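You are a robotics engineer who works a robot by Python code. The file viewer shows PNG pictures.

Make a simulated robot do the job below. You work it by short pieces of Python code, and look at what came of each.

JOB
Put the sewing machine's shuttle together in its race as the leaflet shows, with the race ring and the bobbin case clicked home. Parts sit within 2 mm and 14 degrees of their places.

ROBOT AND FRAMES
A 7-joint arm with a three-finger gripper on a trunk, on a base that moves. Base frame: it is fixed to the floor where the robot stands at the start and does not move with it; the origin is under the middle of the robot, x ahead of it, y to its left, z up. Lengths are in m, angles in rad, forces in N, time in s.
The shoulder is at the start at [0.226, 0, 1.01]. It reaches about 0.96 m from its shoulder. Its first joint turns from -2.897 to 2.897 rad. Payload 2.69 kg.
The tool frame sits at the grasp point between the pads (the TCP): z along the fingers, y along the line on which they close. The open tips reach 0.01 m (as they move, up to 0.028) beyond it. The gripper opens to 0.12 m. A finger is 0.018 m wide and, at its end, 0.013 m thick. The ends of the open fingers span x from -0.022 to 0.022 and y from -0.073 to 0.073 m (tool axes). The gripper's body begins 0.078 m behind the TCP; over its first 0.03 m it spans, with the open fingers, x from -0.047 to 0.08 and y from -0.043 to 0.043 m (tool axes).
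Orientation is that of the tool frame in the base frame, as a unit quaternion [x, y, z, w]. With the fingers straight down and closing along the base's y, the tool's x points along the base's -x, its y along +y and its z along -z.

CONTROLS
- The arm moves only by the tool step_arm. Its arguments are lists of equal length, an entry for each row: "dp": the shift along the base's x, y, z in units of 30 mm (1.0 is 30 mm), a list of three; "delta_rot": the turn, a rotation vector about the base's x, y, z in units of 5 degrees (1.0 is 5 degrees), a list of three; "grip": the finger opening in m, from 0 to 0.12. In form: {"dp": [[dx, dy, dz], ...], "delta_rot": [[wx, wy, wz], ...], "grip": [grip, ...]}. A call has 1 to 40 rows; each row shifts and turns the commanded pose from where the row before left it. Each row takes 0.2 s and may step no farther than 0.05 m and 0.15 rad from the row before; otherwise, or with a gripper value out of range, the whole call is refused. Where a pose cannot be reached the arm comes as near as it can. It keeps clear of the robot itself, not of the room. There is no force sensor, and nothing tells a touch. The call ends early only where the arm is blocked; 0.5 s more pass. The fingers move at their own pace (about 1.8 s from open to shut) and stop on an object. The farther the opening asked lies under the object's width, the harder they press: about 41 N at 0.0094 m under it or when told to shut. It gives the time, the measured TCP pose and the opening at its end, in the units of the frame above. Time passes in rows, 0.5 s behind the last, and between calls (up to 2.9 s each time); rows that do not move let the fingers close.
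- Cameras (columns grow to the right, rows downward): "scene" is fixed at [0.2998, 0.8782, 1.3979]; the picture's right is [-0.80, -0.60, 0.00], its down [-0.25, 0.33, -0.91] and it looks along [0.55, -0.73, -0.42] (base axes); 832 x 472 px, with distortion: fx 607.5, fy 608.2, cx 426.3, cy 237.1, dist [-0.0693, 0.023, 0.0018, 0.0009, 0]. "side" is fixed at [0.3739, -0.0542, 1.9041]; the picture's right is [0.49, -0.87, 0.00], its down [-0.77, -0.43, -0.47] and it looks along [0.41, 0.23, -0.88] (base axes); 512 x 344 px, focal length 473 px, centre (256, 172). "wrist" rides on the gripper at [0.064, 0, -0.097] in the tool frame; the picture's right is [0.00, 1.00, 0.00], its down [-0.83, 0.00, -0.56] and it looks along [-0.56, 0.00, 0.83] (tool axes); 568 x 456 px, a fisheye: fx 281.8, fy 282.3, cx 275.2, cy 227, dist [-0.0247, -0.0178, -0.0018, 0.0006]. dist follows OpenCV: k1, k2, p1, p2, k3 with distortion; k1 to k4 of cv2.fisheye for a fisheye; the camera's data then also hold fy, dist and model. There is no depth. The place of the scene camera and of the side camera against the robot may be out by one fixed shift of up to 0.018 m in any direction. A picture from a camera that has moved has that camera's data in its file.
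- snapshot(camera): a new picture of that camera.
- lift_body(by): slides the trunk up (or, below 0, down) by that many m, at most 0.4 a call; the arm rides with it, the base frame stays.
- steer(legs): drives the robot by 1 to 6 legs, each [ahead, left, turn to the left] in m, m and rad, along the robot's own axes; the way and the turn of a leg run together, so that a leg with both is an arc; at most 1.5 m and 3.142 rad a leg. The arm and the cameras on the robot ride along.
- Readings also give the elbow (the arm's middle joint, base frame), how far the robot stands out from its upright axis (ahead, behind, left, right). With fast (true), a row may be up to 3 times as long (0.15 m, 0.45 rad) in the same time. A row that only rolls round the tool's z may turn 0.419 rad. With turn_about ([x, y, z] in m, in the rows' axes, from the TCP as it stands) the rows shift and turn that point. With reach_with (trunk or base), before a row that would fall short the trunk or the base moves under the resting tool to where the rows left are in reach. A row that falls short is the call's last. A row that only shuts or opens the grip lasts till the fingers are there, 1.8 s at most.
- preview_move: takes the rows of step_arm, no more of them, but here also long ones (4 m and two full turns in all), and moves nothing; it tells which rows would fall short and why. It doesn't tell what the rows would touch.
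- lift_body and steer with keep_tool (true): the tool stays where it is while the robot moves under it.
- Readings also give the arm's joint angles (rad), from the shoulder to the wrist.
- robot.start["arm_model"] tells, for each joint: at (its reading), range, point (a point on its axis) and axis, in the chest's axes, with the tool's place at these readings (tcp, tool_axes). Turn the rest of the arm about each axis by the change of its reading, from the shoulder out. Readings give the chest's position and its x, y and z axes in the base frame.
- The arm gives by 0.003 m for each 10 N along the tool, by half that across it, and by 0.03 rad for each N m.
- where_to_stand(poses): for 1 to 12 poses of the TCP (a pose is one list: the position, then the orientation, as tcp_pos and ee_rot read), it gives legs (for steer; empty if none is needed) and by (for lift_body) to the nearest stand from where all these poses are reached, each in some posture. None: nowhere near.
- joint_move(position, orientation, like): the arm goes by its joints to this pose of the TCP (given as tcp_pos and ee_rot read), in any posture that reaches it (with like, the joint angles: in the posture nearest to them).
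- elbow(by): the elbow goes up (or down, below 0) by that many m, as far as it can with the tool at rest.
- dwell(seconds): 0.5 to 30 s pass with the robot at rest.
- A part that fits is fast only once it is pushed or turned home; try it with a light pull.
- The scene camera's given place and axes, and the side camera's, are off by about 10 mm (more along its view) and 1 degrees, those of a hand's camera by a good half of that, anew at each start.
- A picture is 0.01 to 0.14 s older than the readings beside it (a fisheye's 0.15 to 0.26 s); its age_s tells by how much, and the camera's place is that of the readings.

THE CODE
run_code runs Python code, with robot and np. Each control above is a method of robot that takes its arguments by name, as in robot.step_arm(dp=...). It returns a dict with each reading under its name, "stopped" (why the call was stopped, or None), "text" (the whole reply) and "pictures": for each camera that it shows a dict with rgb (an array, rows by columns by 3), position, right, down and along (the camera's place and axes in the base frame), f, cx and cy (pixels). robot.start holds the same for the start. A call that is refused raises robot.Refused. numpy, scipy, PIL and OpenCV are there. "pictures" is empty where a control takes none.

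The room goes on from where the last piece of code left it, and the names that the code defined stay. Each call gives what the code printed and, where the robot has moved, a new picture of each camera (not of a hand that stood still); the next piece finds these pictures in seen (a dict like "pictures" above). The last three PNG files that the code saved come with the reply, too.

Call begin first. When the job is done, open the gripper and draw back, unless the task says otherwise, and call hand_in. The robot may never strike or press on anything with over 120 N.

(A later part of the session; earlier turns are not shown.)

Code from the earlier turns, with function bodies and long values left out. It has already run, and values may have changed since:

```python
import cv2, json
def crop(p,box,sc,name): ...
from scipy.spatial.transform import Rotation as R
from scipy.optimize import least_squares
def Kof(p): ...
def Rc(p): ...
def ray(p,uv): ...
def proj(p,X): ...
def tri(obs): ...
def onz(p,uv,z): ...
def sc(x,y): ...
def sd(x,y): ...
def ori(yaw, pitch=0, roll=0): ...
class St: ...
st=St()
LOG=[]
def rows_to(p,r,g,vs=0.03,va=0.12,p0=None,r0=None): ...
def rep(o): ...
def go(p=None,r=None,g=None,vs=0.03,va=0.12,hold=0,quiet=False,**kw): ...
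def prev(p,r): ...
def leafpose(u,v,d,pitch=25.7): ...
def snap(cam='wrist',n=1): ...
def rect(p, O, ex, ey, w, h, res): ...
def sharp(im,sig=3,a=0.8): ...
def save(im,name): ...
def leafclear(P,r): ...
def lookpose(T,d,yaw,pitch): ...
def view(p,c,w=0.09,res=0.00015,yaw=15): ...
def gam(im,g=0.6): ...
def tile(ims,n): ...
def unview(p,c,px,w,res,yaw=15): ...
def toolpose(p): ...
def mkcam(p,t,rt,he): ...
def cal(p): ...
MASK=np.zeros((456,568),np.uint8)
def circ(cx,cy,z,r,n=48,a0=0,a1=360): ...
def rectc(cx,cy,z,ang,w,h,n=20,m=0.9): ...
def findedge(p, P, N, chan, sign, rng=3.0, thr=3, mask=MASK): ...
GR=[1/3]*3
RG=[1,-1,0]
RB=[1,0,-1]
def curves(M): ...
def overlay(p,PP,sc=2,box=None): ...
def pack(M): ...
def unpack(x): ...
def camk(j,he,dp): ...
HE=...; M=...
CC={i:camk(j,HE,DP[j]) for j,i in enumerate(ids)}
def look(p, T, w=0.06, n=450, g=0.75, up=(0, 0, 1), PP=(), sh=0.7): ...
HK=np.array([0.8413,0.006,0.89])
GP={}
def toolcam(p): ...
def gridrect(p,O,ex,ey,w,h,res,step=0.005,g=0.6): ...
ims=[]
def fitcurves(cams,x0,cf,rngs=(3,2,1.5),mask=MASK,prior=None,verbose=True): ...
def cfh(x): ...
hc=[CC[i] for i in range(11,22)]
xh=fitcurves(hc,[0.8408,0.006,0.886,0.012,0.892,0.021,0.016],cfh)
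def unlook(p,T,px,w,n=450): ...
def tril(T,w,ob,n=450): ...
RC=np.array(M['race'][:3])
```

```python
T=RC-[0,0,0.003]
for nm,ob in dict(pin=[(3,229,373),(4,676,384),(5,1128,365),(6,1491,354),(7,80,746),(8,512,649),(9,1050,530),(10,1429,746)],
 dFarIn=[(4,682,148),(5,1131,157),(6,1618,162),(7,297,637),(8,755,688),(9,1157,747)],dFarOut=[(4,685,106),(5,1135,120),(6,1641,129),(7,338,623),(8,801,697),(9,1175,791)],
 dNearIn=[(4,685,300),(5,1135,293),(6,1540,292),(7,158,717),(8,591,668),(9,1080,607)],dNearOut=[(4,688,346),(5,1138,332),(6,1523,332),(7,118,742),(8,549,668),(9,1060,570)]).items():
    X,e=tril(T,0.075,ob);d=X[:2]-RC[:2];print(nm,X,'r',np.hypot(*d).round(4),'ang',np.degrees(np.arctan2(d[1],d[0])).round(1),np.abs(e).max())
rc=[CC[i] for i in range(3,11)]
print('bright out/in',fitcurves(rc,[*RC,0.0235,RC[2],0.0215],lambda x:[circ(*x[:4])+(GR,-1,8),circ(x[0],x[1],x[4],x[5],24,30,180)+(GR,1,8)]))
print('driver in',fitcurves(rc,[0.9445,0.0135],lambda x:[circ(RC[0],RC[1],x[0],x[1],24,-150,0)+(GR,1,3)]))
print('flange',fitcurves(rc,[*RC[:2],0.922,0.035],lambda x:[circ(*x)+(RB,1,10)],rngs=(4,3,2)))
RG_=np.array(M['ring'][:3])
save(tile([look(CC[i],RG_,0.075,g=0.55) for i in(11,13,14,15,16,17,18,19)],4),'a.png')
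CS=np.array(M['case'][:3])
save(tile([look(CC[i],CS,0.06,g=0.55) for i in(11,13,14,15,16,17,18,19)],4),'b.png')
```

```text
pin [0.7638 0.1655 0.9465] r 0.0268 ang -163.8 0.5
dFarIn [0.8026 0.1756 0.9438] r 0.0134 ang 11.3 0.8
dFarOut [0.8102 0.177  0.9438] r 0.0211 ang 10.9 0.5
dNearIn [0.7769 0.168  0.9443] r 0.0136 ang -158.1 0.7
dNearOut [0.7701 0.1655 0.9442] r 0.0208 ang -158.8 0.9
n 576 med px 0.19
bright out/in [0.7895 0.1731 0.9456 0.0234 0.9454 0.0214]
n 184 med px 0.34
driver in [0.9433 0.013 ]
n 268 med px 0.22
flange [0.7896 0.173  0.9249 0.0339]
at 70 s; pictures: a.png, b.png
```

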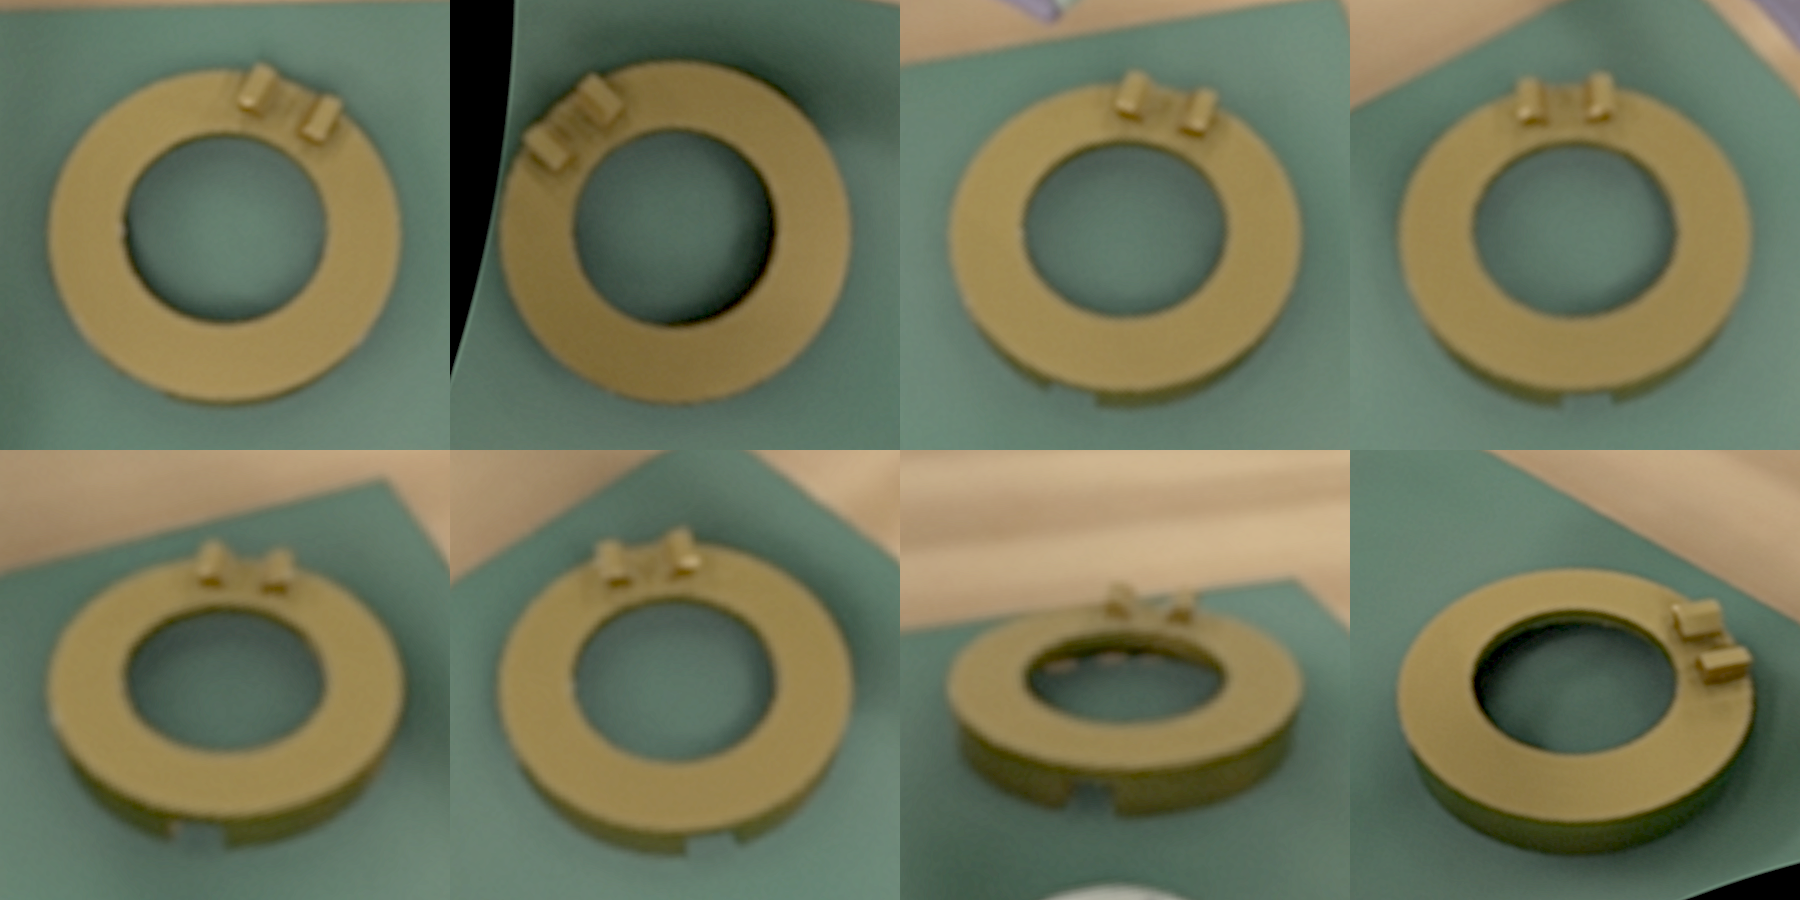

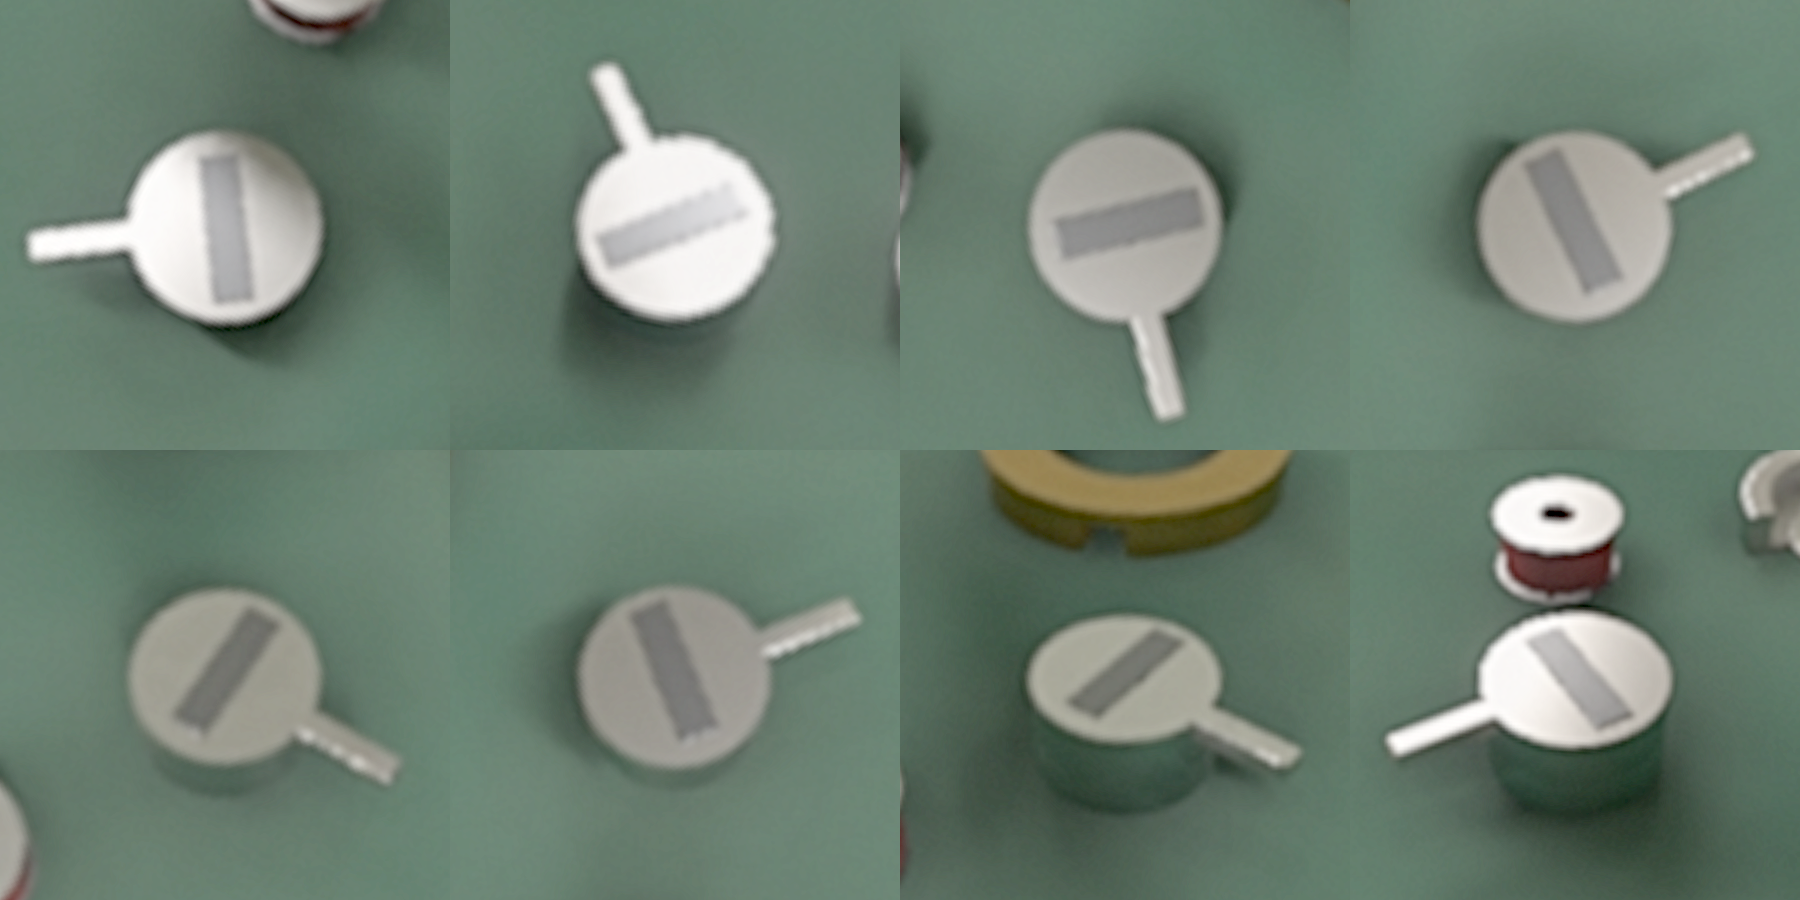

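```python
for nm,ob in dict(notchL=[(14,1050,389),(15,1562,407),(16,170,839),(17,688,855),(18,1068,808)],notchR=[(14,1096,404),(15,1612,403),(16,225,848),(17,736,844),(18,1114,814)],
  lugL=[(11,259,88),(13,601,97),(14,1133,93),(15,1529,97),(17,612,560),(19,1698,612)],lugR=[(11,322,118),(13,548,146),(14,1201,109),(15,1601,93),(17,683,548),(19,1725,659)]).items():
    X,e=tril(RG_,0.075,ob);d=X[:2]-RG_[:2];print(nm,X,'r',np.hypot(*d).round(4),'ang',np.degrees(np.arctan2(d[1],d[0])).round(1),np.abs(e).max())
X,e=tril(CS,0.06,[(11,28,247),(13,603,65),(14,1171,418),(15,1750,144),(16,397,771),(17,857,609),(19,1390,747)]);d=X[:2]-CS[:2];print('case finger',X,np.hypot(*d),np.degrees(np.arctan2(d[1],d[0])),np.abs(e).max())
def ztip(g): return 0.028-0.0604+np.sqrt(0.0604**2-(g/2-0.017)**2)
def boxpts(x0,x1,y0,y1,z0,z1): return np.array([[x,y,z] for x in np.linspace(x0,x1,3) for y in np.linspace(y0,y1,3) for z in np.linspace(z0,z1,3)])
def gmask(g,dil=2):
    m=np.zeros((456,568),np.uint8);cv2.circle(m,(275,227),280,1,-1);tc=toolcam(LOG[3]);zt=ztip(g)
    for xc,sg in((0,-1),(0.013,1),(-0.013,1)):
        a=g/2
        for B in (boxpts(xc-.009,xc+.009,sg*(a-.001),sg*(a+.013),zt-.052,zt),boxpts(xc-.011,xc+.011,sg*(a+.003),sg*(a+.02),zt-.058,zt-.04),
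                  np.vstack([boxpts(xc-.009,xc+.009,sg*(a+.002),sg*(a+.018),zt-.05,zt-.05),boxpts(xc-.01,xc+.01,sg*.015,sg*.04,-.08,-.08)])):
            cv2.fillConvexPoly(m,cv2.convexHull(proj(tc,B).astype(np.int32)),0)
    m[385:]=0
    return cv2.erode(m,np.ones((2*dil+1,2*dil+1),np.uint8))
HOOK=np.array([0.8415,0.0064,0.883])
def worldcurves(names):
    C=curves(M);o=[C[k] for k in names if k in C]
    if 'hook' in names:o+=cfh(xh)
    if 'flange' in names:o.append(circ(0.7896,0.173,0.9249,0.0339)+(RB,1,10))
    return o
def localize(p,names,rngs=(4,2,1.5),verbose=True,extra=()):
    t,rt=toolpose(p);C=worldcurves(names)+list(extra);m=gmask(p['grip']);x=np.zeros(6)
    mk=lambda x:mkcam(p,t+x[:3],R.from_rotvec(x[3:])*rt,HE)
    for rng in rngs:
        c=mk(x);E=[]
        for (P,N,ch,sg,th) in C:
            q,n,ok=findedge(c,P,N,ch,sg,rng,th,m)
            if ch is RG: ok&=np.sum((c['position']-P)*N,1)<0.02
            E.append((q,n,ok))
        def f(x):
            c=mk(x);return np.concatenate([np.sum((proj(c,C[k][0])[ok]-q[ok])*n[ok],1)/0.3 for k,(q,n,ok) in enumerate(E)]+[x[:3]/0.001,x[3:]/0.002])
        r=least_squares(f,x,loss='soft_l1',x_scale=1e-3);x=r.x
    c=mk(x)
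    if verbose: print('loc',c['T'],'vs cmd mm',np.round((c['T']-p['cmd'][0])*1e3,2),'rot',np.round(np.degrees((c['Rt']*p['cmd'][1].inv()).as_rotvec()),2),'n',[int(e[2].sum()) for e in E],'med',round(np.median(np.abs(r.fun))*.3,2))
    return c
rH=ori(35.2);GH=np.array([HOOK[0],HOOK[1],0.888])-rH.apply([0,-0.00905,ztip(0.023)]);print(GH)
go(GH+[0,0,0.05],rH,0.036);go(GH+[0,0,0.018],vs=0.01,hold=2)
p=snap(n=2);c=localize(p,['mat','ring_o','ring_i','case','bob','hook'])
im=p['rgb'].copy();im[gmask(p['grip'])==0]//=2;save(cv2.resize(im,None,fx=2,fy=2),'a.png')
```

```text
notchL [ 0.8636 -0.0534  0.8843] r 0.0286 ang 158.7 1.2
notchR [ 0.8617 -0.0611  0.8842] r 0.0286 ang 174.6 0.4
lugL [ 0.9112 -0.0656  0.9019] r 0.0211 ang -4.8 14.1
lugR [ 0.9143 -0.0737  0.8935] r 0.0261 ang -22.2 14.8
case finger [ 0.7968 -0.08    0.8976] 0.026258275419621103 -129.0331917129117 0.5
[0.8363 0.0138 0.9157]
t 70.6 tcp [0.8368 0.0133 0.9639] err mm [ 0.5 -0.5 -1.8] rot err deg [-0.25  0.04 -0.51] grip 0.0357 stopped None
t 71.8 tcp [0.8359 0.0126 0.9321] err mm [-0.4 -1.2 -1.6] rot err deg [ 0.    0.   -0.29] grip 0.0357 stopped None
loc [0.8361 0.0122 0.9319] vs cmd mm [-0.16 -1.6  -1.83] rot [-0.1   0.02 -0.15] n [54, 45, 32, 23, 24, 14, 24, 24] med 0.1
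at 72 s; pictures: scene, wrist, side, a.png
```

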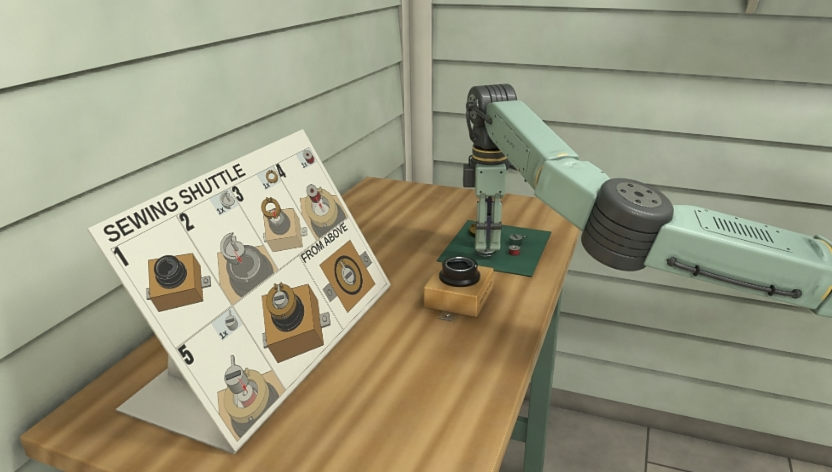

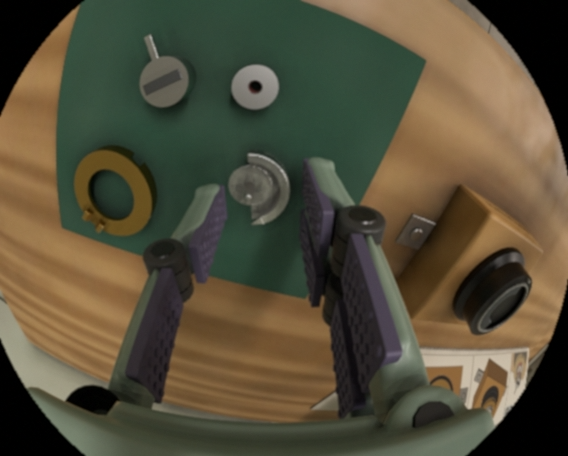

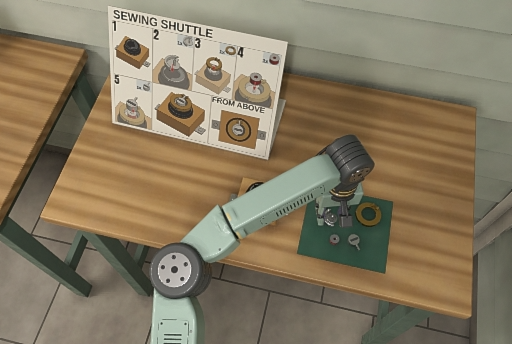

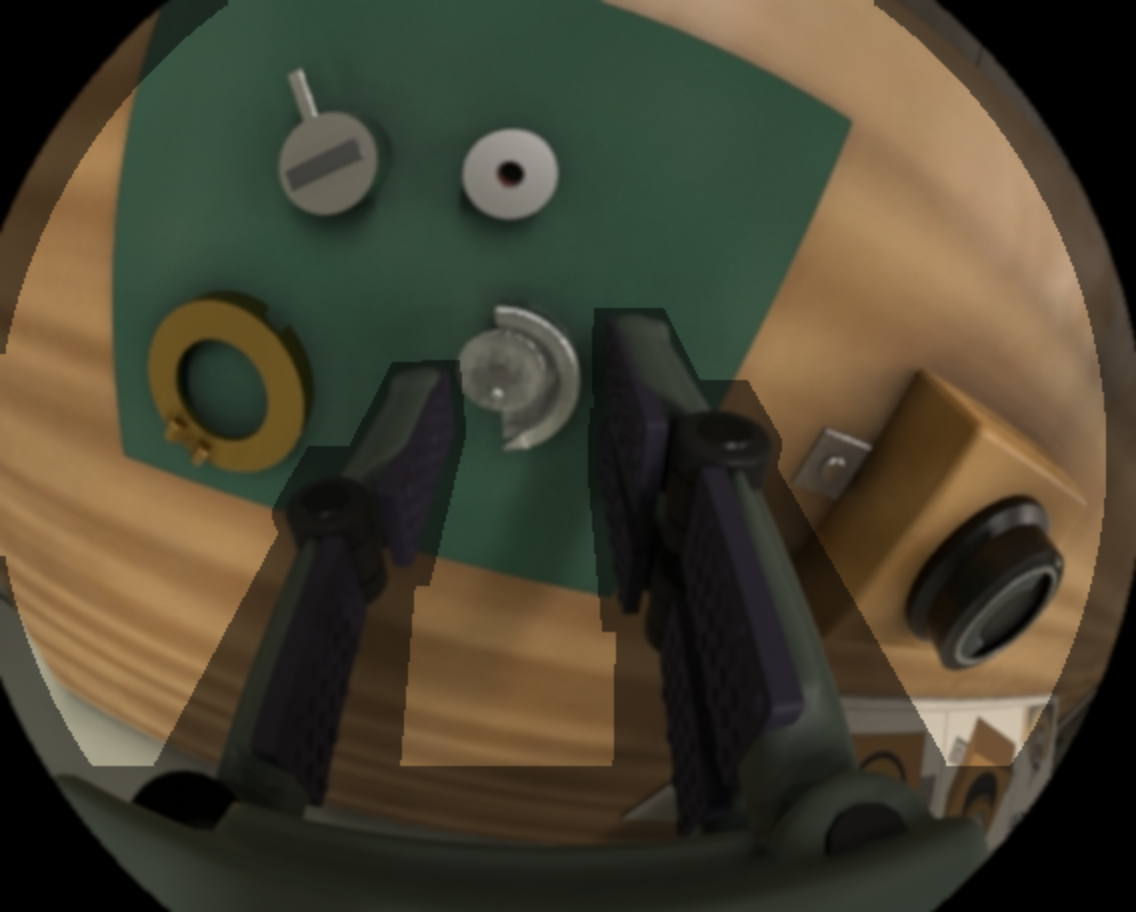

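```python
def servo(target,rt,names,tol=0.0002,it=4,gain=1.0,c=None):
    for k in range(it+1):
        if c is None or k>0:
            p=snap(n=2);c=localize(p,names,verbose=False)
        e=np.array(target)-c['T'];w=(rt*c['Rt'].inv()).as_rotvec()
        print(' servo err mm',np.round(e*1e3,2),'deg',np.round(np.degrees(w),2))
        if np.abs(e).max()<tol or k==it: return c
        go(st.p+gain*e,R.from_rotvec(w*(np.abs(w)>0.003))*st.r,vs=0.004,hold=2,quiet=True)
ALLM=['mat','ring_o','ring_i','case','bob','hook']
c=servo(GH+[0,0,0.008],rH,ALLM,c=c,it=2)
c=servo(GH,rH,ALLM,c=c,it=4)
save(tile([look(c,HK,0.07,n=700),cv2.resize(snap('scene',3)['rgb'][215:285,450:520],(700,700),interpolation=cv2.INTER_CUBIC)],2),'a.png')
```

```text
servo err mm [ 0.16  1.6  -8.17] deg [ 0.1  -0.02  0.15]
 servo err mm [-0.2   0.28 -1.08] deg [ 0.11 -0.04  0.16]
 servo err mm [-0.19  0.24 -0.07] deg [ 0.12 -0.04  0.15]
 servo err mm [-0.19  0.24 -8.07] deg [ 0.12 -0.04  0.15]
 servo err mm [ 0.08 -1.48  1.45] deg [ 0.13 -0.03  0.16]
 servo err mm [-0.12  0.92 -0.53] deg [ 0.11 -0.02  0.15]
 servo err mm [ 0.47  0.18 -0.68] deg [ 0.13 -0.02  0.15]
 servo err mm [-0.45 -0.44  0.5 ] deg [ 0.15 -0.05  0.15]
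at 77 s; pictures: scene, wrist, side, a.png
```

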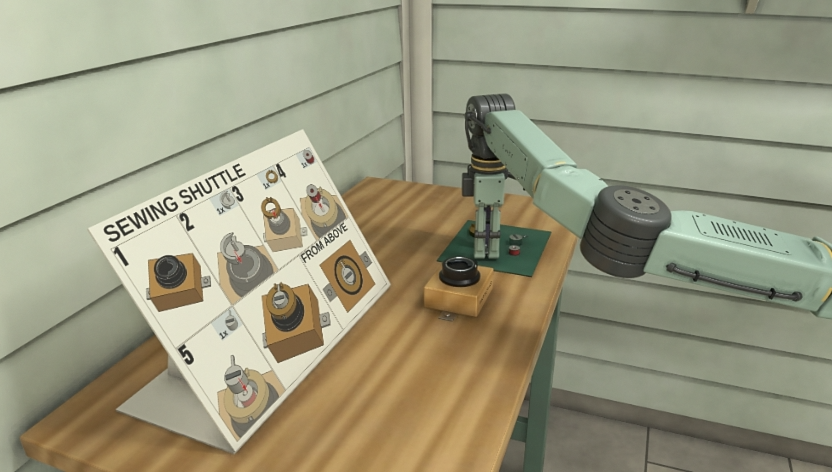

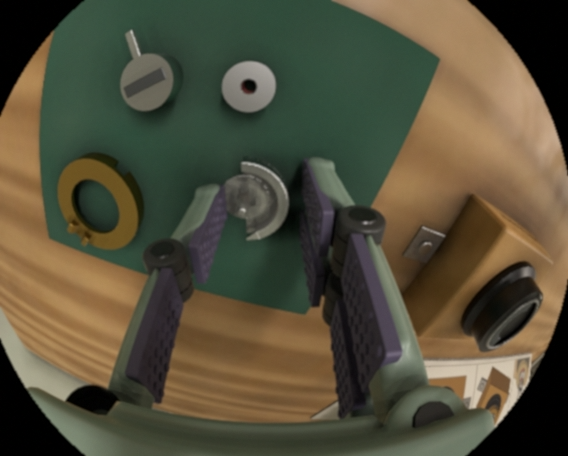

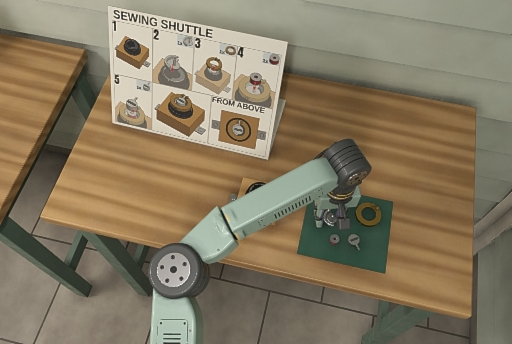

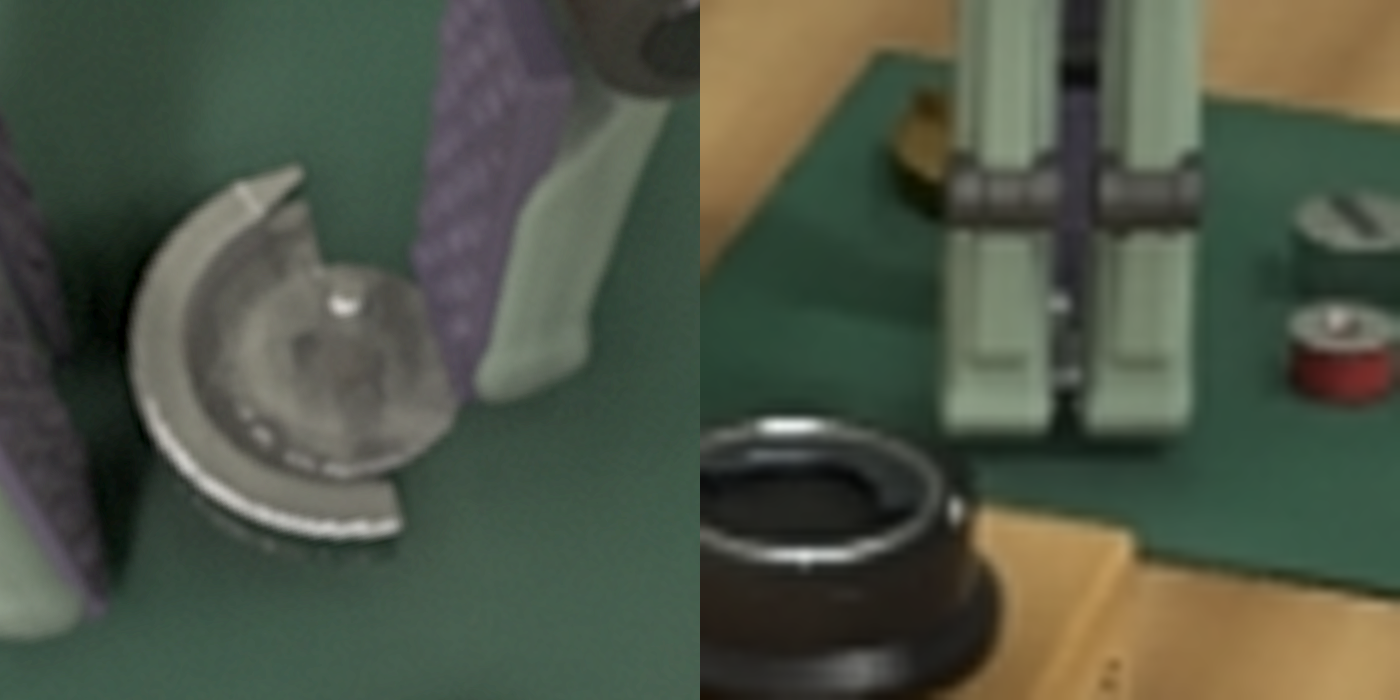

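```python
def meas(names=ALLM):
    p=snap(n=1);return localize(p,names,verbose=False)
c=meas();T0=c['T'].copy();P0=st.p.copy()
for d in ([0,0,0],[0,0,0],[0,0,0],[0.3,0,0],[0.3,0,0],[0.3,0,0],[-0.3,0,0],[-0.3,0,0],[-0.3,0,0],[0,0,0.5],[0,0,0.5],[0,0,0.5],[0,0,-0.5],[0,0,-0.5],[0,0,-0.5]):
    o=go(st.p+np.array(d)*1e-3,hold=2,quiet=True);c=meas()
    print(d,'cmd',np.round((st.p-P0)*1e3,2),'seen',np.round((c['T']-T0)*1e3,2),'read',np.round((np.array(o['tcp_pos'])-T0)*1e3,1),o['joint angles'],o['chest position'])
```

```text
[0, 0, 0] cmd [0. 0. 0.] seen [-0.09 -0.05  0.07] read [-0.5 -0.5  1.5] [-0.654, 1.749, 1.429, 1.241, 1.445, 1.759, 1.923] [0.1258, 0.0001, 1.0105]
[0, 0, 0] cmd [0. 0. 0.] seen [-0.09 -0.05  0.1 ] read [-0.5 -0.5  1.5] [-0.654, 1.749, 1.429, 1.241, 1.445, 1.759, 1.923] [0.1258, 0.0001, 1.0105]
[0, 0, 0] cmd [0. 0. 0.] seen [-0.08 -0.03  0.09] read [-0.5 -0.5  1.5] [-0.654, 1.749, 1.429, 1.241, 1.445, 1.759, 1.923] [0.1258, 0.0001, 1.0105]
[0.3, 0, 0] cmd [0.3 0.  0. ] seen [-0.08 -0.04  0.08] read [-0.5 -0.5  1.5] [-0.654, 1.749, 1.429, 1.241, 1.445, 1.759, 1.923] [0.1258, 0.0001, 1.0105]
[0.3, 0, 0] cmd [0.6 0.  0. ] seen [-0.1  -0.05  0.09] read [-0.5 -0.5  1.5] [-0.654, 1.749, 1.429, 1.241, 1.445, 1.759, 1.923] [0.1258, 0.0001, 1.0105]
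[0.3, 0, 0] cmd [0.9 0.  0. ] seen [ 1.43 -0.19  0.  ] read [2.3 0.1 0.4] [-0.651, 1.749, 1.431, 1.232, 1.447, 1.759, 1.927] [0.1258, 0.0001, 1.0105]
[-0.3, 0, 0] cmd [0.6 0.  0. ] seen [ 1.29 -0.29  0.1 ] read [ 2.3 -0.   0.4] [-0.651, 1.749, 1.431, 1.232, 1.447, 1.759, 1.927] [0.1258, 0.0001, 1.0105]
[-0.3, 0, 0] cmd [0.3 0.  0. ] seen [-0.2  -0.23  0.15] read [1.  0.4 1.9] [-0.656, 1.749, 1.429, 1.241, 1.445, 1.759, 1.923] [0.1258, 0.0001, 1.0105]
[-0.3, 0, 0] cmd [0. 0. 0.] seen [-0.09 -0.11  0.1 ] read [1.  0.4 1.9] [-0.654, 1.749, 1.429, 1.241, 1.445, 1.759, 1.923] [0.1258, 0.0001, 1.0105]
[0, 0, 0.5] cmd [0.  0.  0.5] seen [-0.09 -0.11  0.09] read [1.  0.4 1.9] [-0.654, 1.749, 1.429, 1.241, 1.445, 1.759, 1.923] [0.1258, 0.0001, 1.0105]
[0, 0, 0.5] cmd [0. 0. 1.] seen [-0.1  -0.02  0.72] read [-0.4  0.9  2.1] [-0.654, 1.751, 1.429, 1.239, 1.445, 1.761, 1.923] [0.1258, 0.0001, 1.0105]
[0, 0, 0.5] cmd [0.  0.  1.5] seen [-0.1  -0.15  1.12] read [-0.4  0.9  2. ] [-0.654, 1.751, 1.429, 1.239, 1.445, 1.761, 1.923] [0.1258, 0.0001, 1.0105]
[0, 0, -0.5] cmd [0. 0. 1.] seen [-0.1  -0.13  1.08] read [-0.4  0.9  2. ] [-0.654, 1.751, 1.429, 1.239, 1.445, 1.761, 1.923] [0.1258, 0.0001, 1.0105]
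[0, 0, -0.5] cmd [0.  0.  0.5] seen [-0.1  -0.15  0.01] read [-0.2  0.5  0. ] [-0.654, 1.749, 1.429, 1.241, 1.445, 1.759, 1.923] [0.1258, 0.0001, 1.0105]
[0, 0, -0.5] cmd [0. 0. 0.] seen [-0.1  -0.16  0.11] read [-0.2  0.5  0.1] [-0.654, 1.749, 1.429, 1.241, 1.445, 1.759, 1.923] [0.1258, 0.0001, 1.0105]
at 88 s; pictures: scene, wrist, side
```

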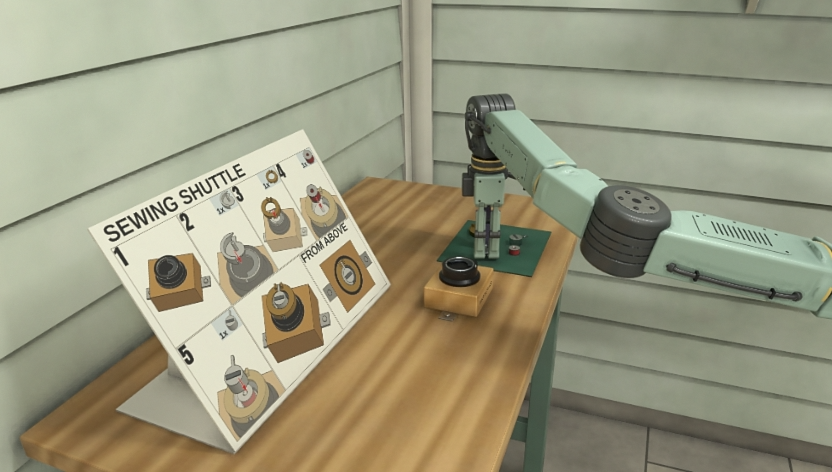

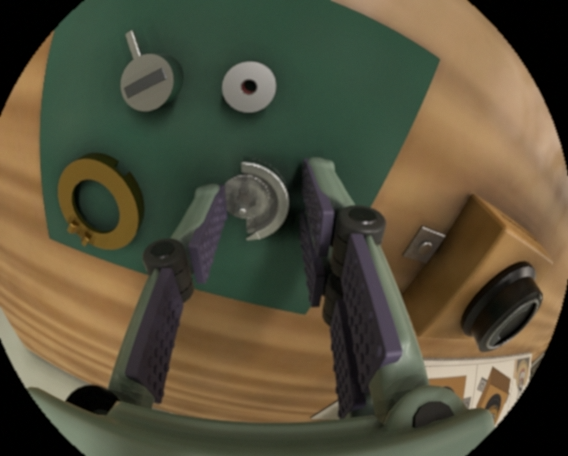

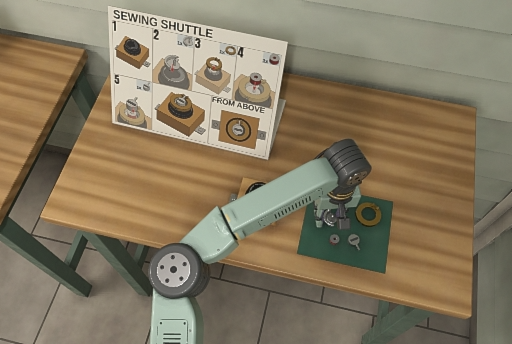

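```python
def lift(by):
    o=robot.lift_body(by=by);st.p=st.p+[0,0,by];st.last=o
    if o['stopped']: print(o['text'])
    return o
c=meas();T0=c['T'].copy();P0=st.p.copy()
for by in (0.006,0.002,-0.001,-0.001,-0.003,-0.003):
    o=lift(by);c=meas()
    print(by,'cmd',np.round((st.p-P0)*1e3,2),'seen',np.round((c['T']-T0)*1e3,2),o['joint angles'],o['chest position'],o['clock'])
o=go(hold=2,quiet=True);c=meas();print('null',np.round((c['T']-T0)*1e3,2),o['joint angles'],o['chest position'])
print((GH-c['T'])*1e3)
```

```text
0.006 cmd [0. 0. 6.] seen [-0.27 -0.12  6.12] [-0.656, 1.751, 1.435, 1.241, 1.443, 1.756, 1.923] [0.1261, -0.0003, 1.0155] 88.3
0.002 cmd [0. 0. 8.] seen [-0.06  0.15  6.61] [-0.654, 1.754, 1.431, 1.237, 1.44, 1.761, 1.925] [0.1258, -0.0003, 1.0155] 88.9
-0.001 cmd [0. 0. 7.] seen [0.09 0.08 7.  ] [-0.654, 1.752, 1.433, 1.239, 1.442, 1.758, 1.923] [0.1259, -0.0003, 1.0155] 89.6
-0.001 cmd [0. 0. 6.] seen [ 0.03 -0.02  6.24] [-0.656, 1.751, 1.435, 1.241, 1.443, 1.756, 1.923] [0.1259, -0.0003, 1.0155] 90.2
-0.003 cmd [0. 0. 3.] seen [-0.   -0.11  4.43] [-0.654, 1.749, 1.431, 1.241, 1.445, 1.759, 1.923] [0.1264, 0.0002, 1.0135] 90.7
-0.003 cmd [0. 0. 0.] seen [ 0.04 -0.18 -1.23] [-0.654, 1.749, 1.435, 1.241, 1.443, 1.756, 1.922] [0.1254, -0.0007, 1.0111] 91.5
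null [ 0.06 -0.29 -0.5 ] [-0.654, 1.749, 1.435, 1.241, 1.443, 1.756, 1.922] [0.1255, -0.0007, 1.0111]
[-0.4191  0.0203  0.857 ]
at 92 s; pictures: scene, wrist, side
```

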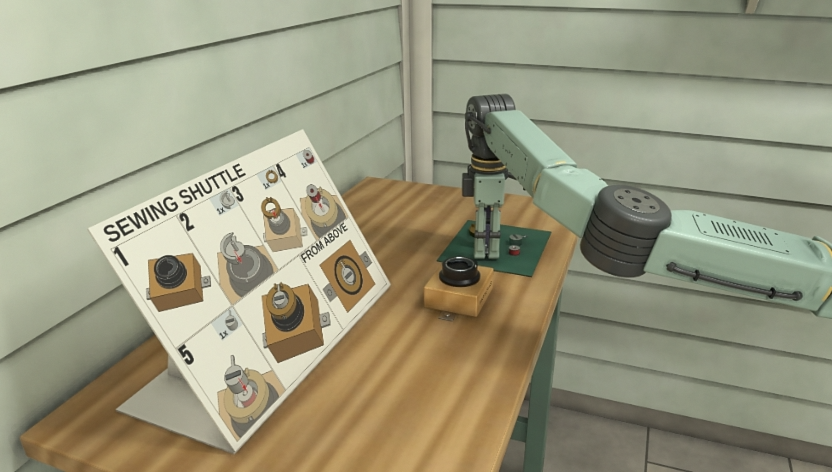

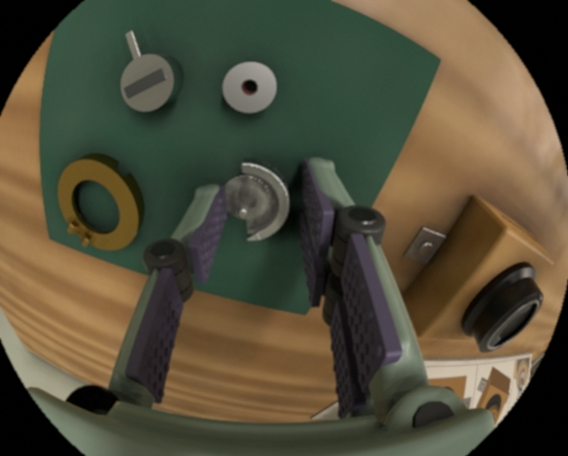

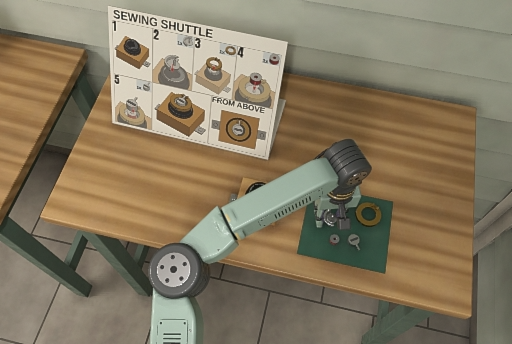

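```python
go(st.p+[0,0,0.0007],g=0.028,hold=2);c0=meas();print((GH-c0['T'])*1e3)
go(g=0.0185,hold=4)
p=snap(n=3);c=localize(p,['mat','ring_o','ring_i','case','bob'])
save(tile([look(c0,HK,0.07,n=700,PP=[k[0] for k in cfh(xh)]),look(c,HK,0.07,n=700,PP=[k[0] for k in cfh(xh)])],2),'a.png')
```

```text
t 93.1 tcp [0.8361 0.0139 0.9158] err mm [-0.4 -1.6 -1.6] rot err deg [ 0.    0.   -0.29] grip 0.0281 stopped None
[-0.4341  0.1136 -0.1512]
t 94.7 tcp [0.8361 0.0139 0.9158] err mm [-0.4 -1.6 -1.6] rot err deg [ 0.    0.   -0.29] grip 0.023 stopped None
loc [0.8368 0.0137 0.9159] vs cmd mm [ 0.28 -1.84 -1.47] rot [-0.12  0.06 -0.18] n [50, 46, 32, 23, 24] med 0.09
at 95 s; pictures: scene, wrist, side, a.png
```

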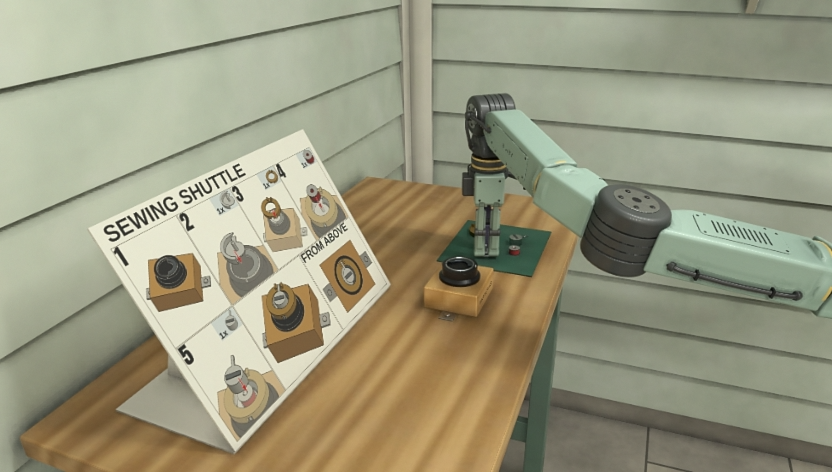

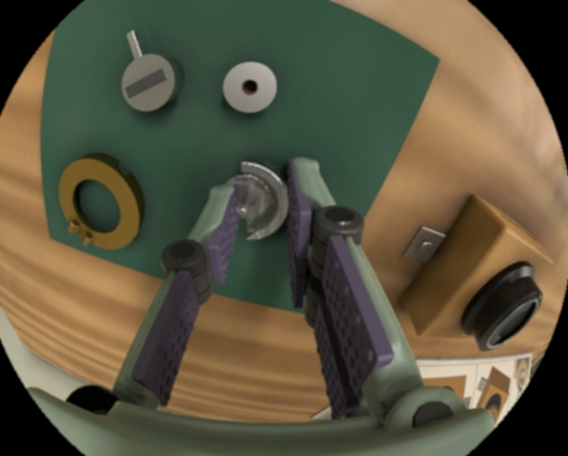

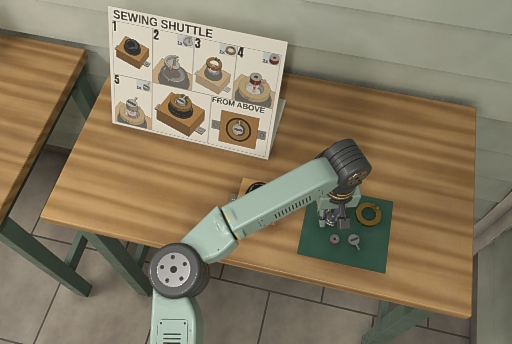

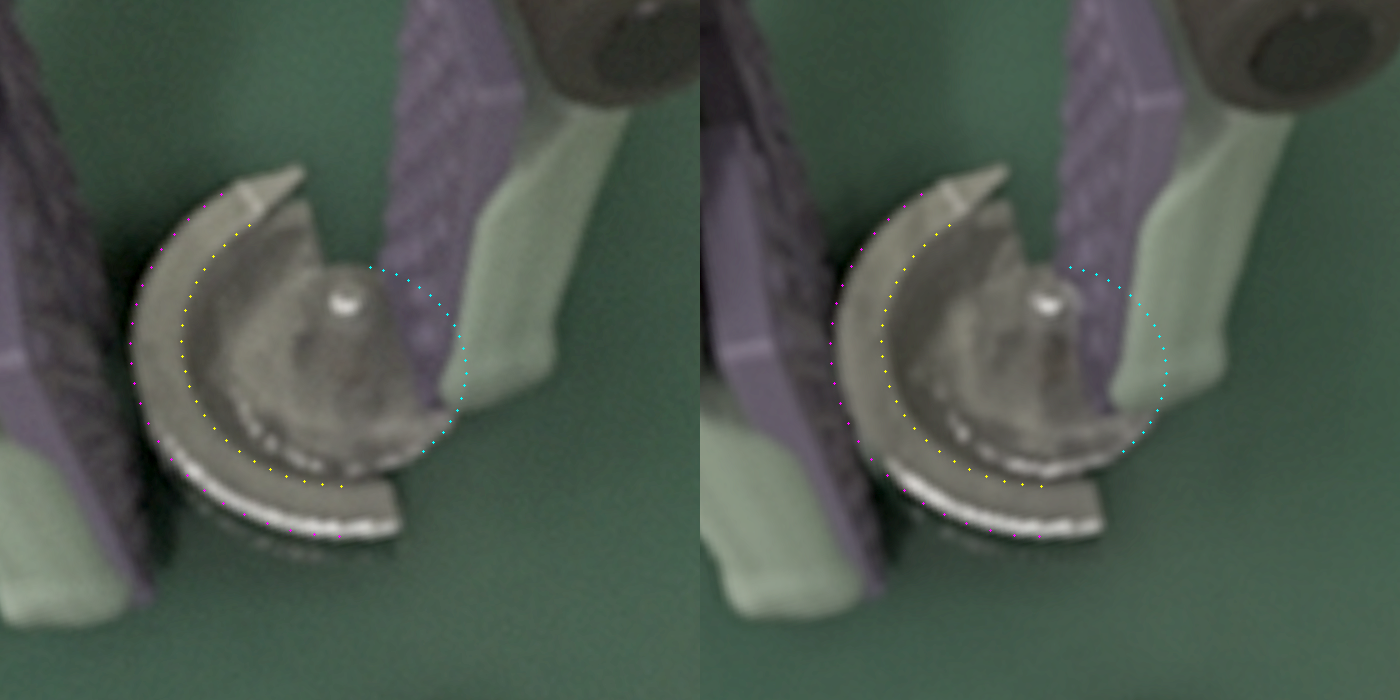

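```python
cg=c
def hookmodel(o,ang,rt=R.identity()):
    # o: centre of the underside, ang: direction of the rim's middle (deg)
    L=[circ(0,0,0.0027,0.0123,24,ang+100,ang+260)[0],circ(0,0,0.0096,0.0212,36,ang-75,ang+90)[0],circ(0,0,0.0096,0.0163,30,ang-75,ang+90)[0],
       np.array([[0,0,0.0172],[0.0206*np.cos(np.radians(ang-90)),0.0206*np.sin(np.radians(ang-90)),0.0095],[0.0215*np.cos(np.radians(ang-90)),0.0215*np.sin(np.radians(ang-90)),0.002]]),circ(0,0,0,0.021,36,ang-90,ang+90)[0]]
    return [rt.apply(P)+o for P in L]
xx=fitcurves([cg],[0.8416,0.0065],lambda x:[circ(x[0],x[1],0.8926,0.0212,24,60,200)+([1,0,0],-1,8),circ(x[0],x[1],0.8926,0.0163,24,60,200)+([1,0,0],1,4)],mask=gmask(0.023,0));print(xx)
Hh=cg['Rt'].inv().apply(np.array([xx[0],xx[1],0.883])-cg['T']);HRt=cg['Rt'].inv();print(Hh)
go(st.p+[0,0,0.02],vs=0.004,hold=2)
p=snap(n=3);c=localize(p,['mat','ring_o','ring_i','case','bob'])
def heldhook(c): return hookmodel(c['T']+c['Rt'].apply(Hh),125.2,c['Rt']*HRt)
save(tile([look(k,k['T']+k['Rt'].apply(Hh)+[0,0,0.007],0.07,n=700,PP=heldhook(k)) for k in(cg,c)],2),'a.png')
```

```text
n 39 med px 0.16
[0.8418 0.0061]
[ 0.0001 -0.0091  0.0329]
t 96.2 tcp [0.838  0.0133 0.9361] err mm [ 1.5 -2.2 -1.3] rot err deg [ 0.    0.   -0.29] grip 0.023 stopped None
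loc [0.8374 0.0135 0.9355] vs cmd mm [ 0.96 -2.07 -1.83] rot [-0.1   0.04 -0.14] n [54, 44, 32, 23, 24] med 0.09
at 96 s; pictures: scene, wrist, side, a.png
```

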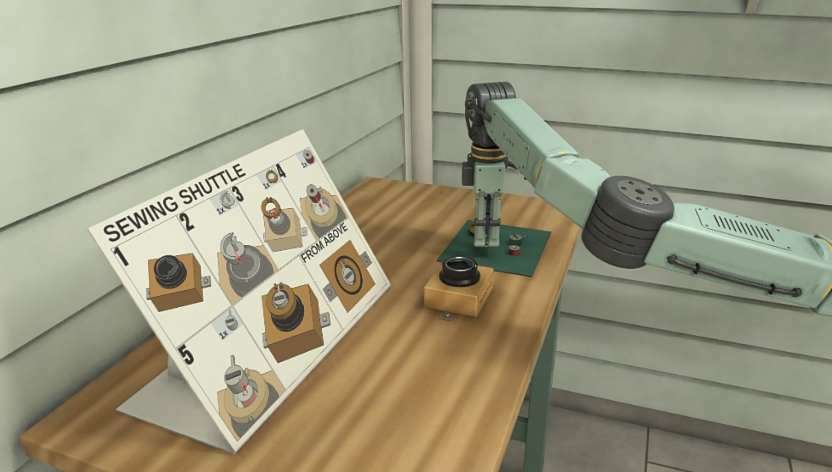

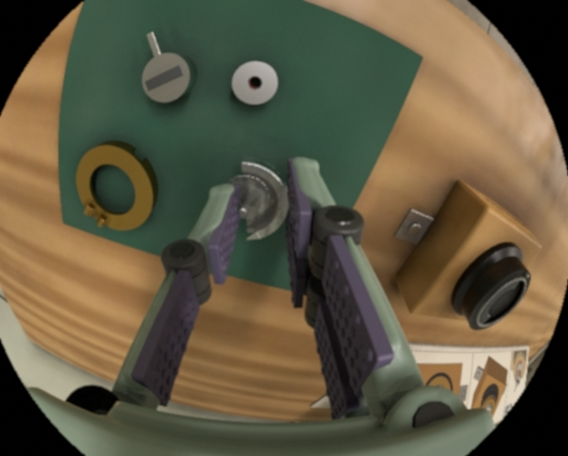

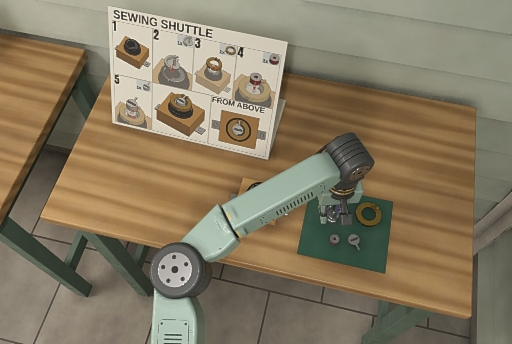

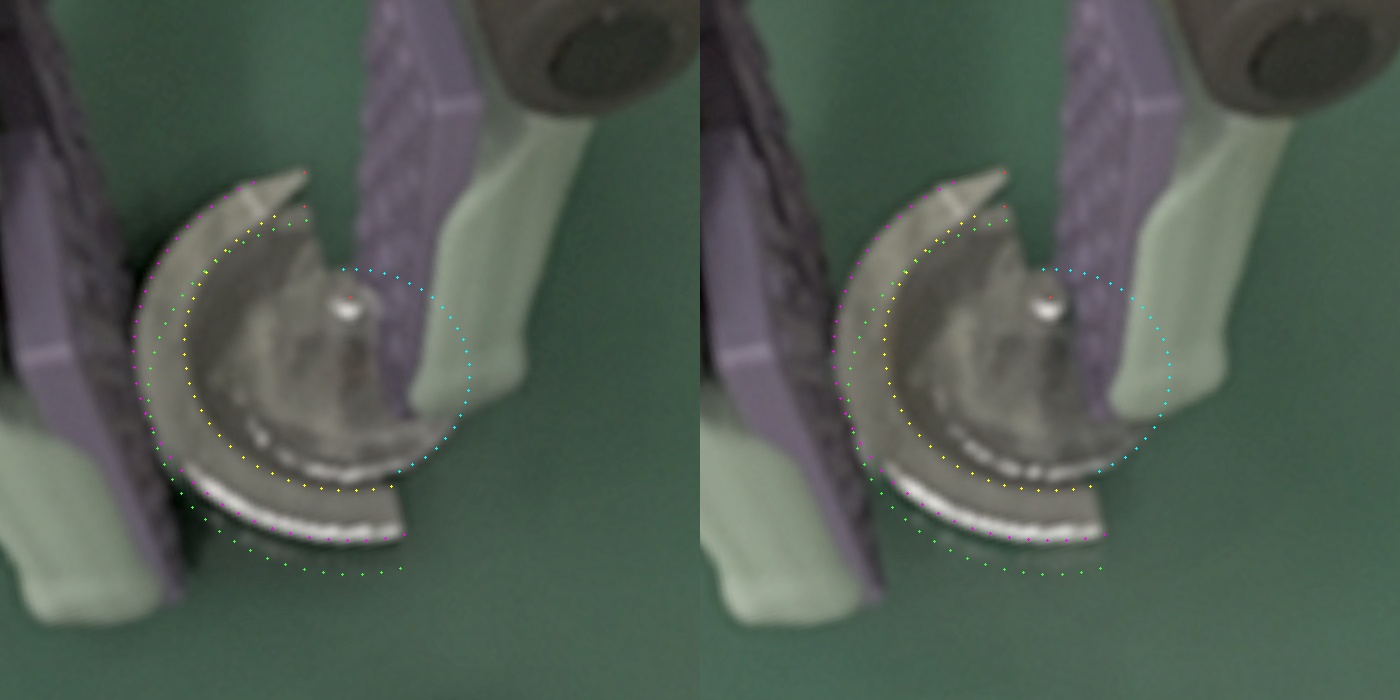

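```python
RACE=np.array([0.7895,0.1730,0.9456]);UP=16.2
rI=R.from_euler('z',UP+90-125.2,degrees=True)*cg['Rt']
rI=ori(np.degrees(np.arctan2(*(rI.apply([-1,0,0])[[1,0]]))));print(rI.as_quat())
def tcp_for(o,rt,H): return np.array(o)-rt.apply(H)
go([st.p[0],st.p[1],1.01],vs=0.015)
go(tcp_for(RACE+[0,0,0.03],rI,Hh),rI,vs=0.02,hold=2)
HELD=[]
_gm=gmask
def gmask(g,dil=2):
    m=_gm(g,dil);tc=toolcam(LOG[3])
    for P in HELD:
        h=np.zeros_like(m);cv2.fillConvexPoly(h,cv2.convexHull(np.round(proj(tc,P)).astype(np.int32)),1);m[cv2.dilate(h,np.ones((5,5),np.uint8))>0]=0
    return m
HELD[:]=[np.vstack(hookmodel(Hh,125.2,HRt))]
AT=['race','flange','mat','ring_o','ring_i','case','bob']
p=snap(n=2);c=localize(p,AT)
go(st.p+[0,0,-0.02],vs=0.006,hold=2)
p=snap(n=2);c=localize(p,AT);print('hook vs race',(c['T']+c['Rt'].apply(Hh)-RACE)*1e3)
def racemodel(): return [np.vstack([circ(*RACE,0.0214)[0],circ(*RACE,0.0234)[0],circ(0.7896,0.173,0.9249,0.0339)[0]])]
save(tile([look(c,RACE,0.09,n=800,g=0.6),look(c,RACE,0.09,n=800,g=0.6,PP=racemodel()+heldhook(c))],2),'a.png')
```

```text
[-0.1393  0.9902  0.      0.    ]
t 97.6 tcp [0.8368 0.0145 1.0085] err mm [ 0.3 -1.  -1.5] rot err deg [-0.07 -0.14 -0.29] grip 0.023 stopped None
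t 100.2 tcp [0.787  0.1812 1.0065] err mm [-0.1 -0.5 -2. ] rot err deg [ 0.08  0.24 -0.28] grip 0.023 stopped None
loc [0.7873 0.181  1.0062] vs cmd mm [ 0.23 -0.69 -2.31] rot [ 0.1   0.15 -0.12] n [21, 51, 45, 32, 23, 24, 24] med 0.13
t 101.4 tcp [0.7881 0.1813 0.9866] err mm [ 1.  -0.4 -1.9] rot err deg [-0.05  0.34 -0.28] grip 0.023 stopped None
loc [0.7868 0.1804 0.9863] vs cmd mm [-0.34 -1.3  -2.2 ] rot [ 0.08  0.18 -0.11] n [18, 44, 44, 32, 21, 24, 22] med 0.13
hook vs race [-0.4599 -1.2618  7.782 ]
at 101 s; pictures: scene, wrist, side, a.png
```

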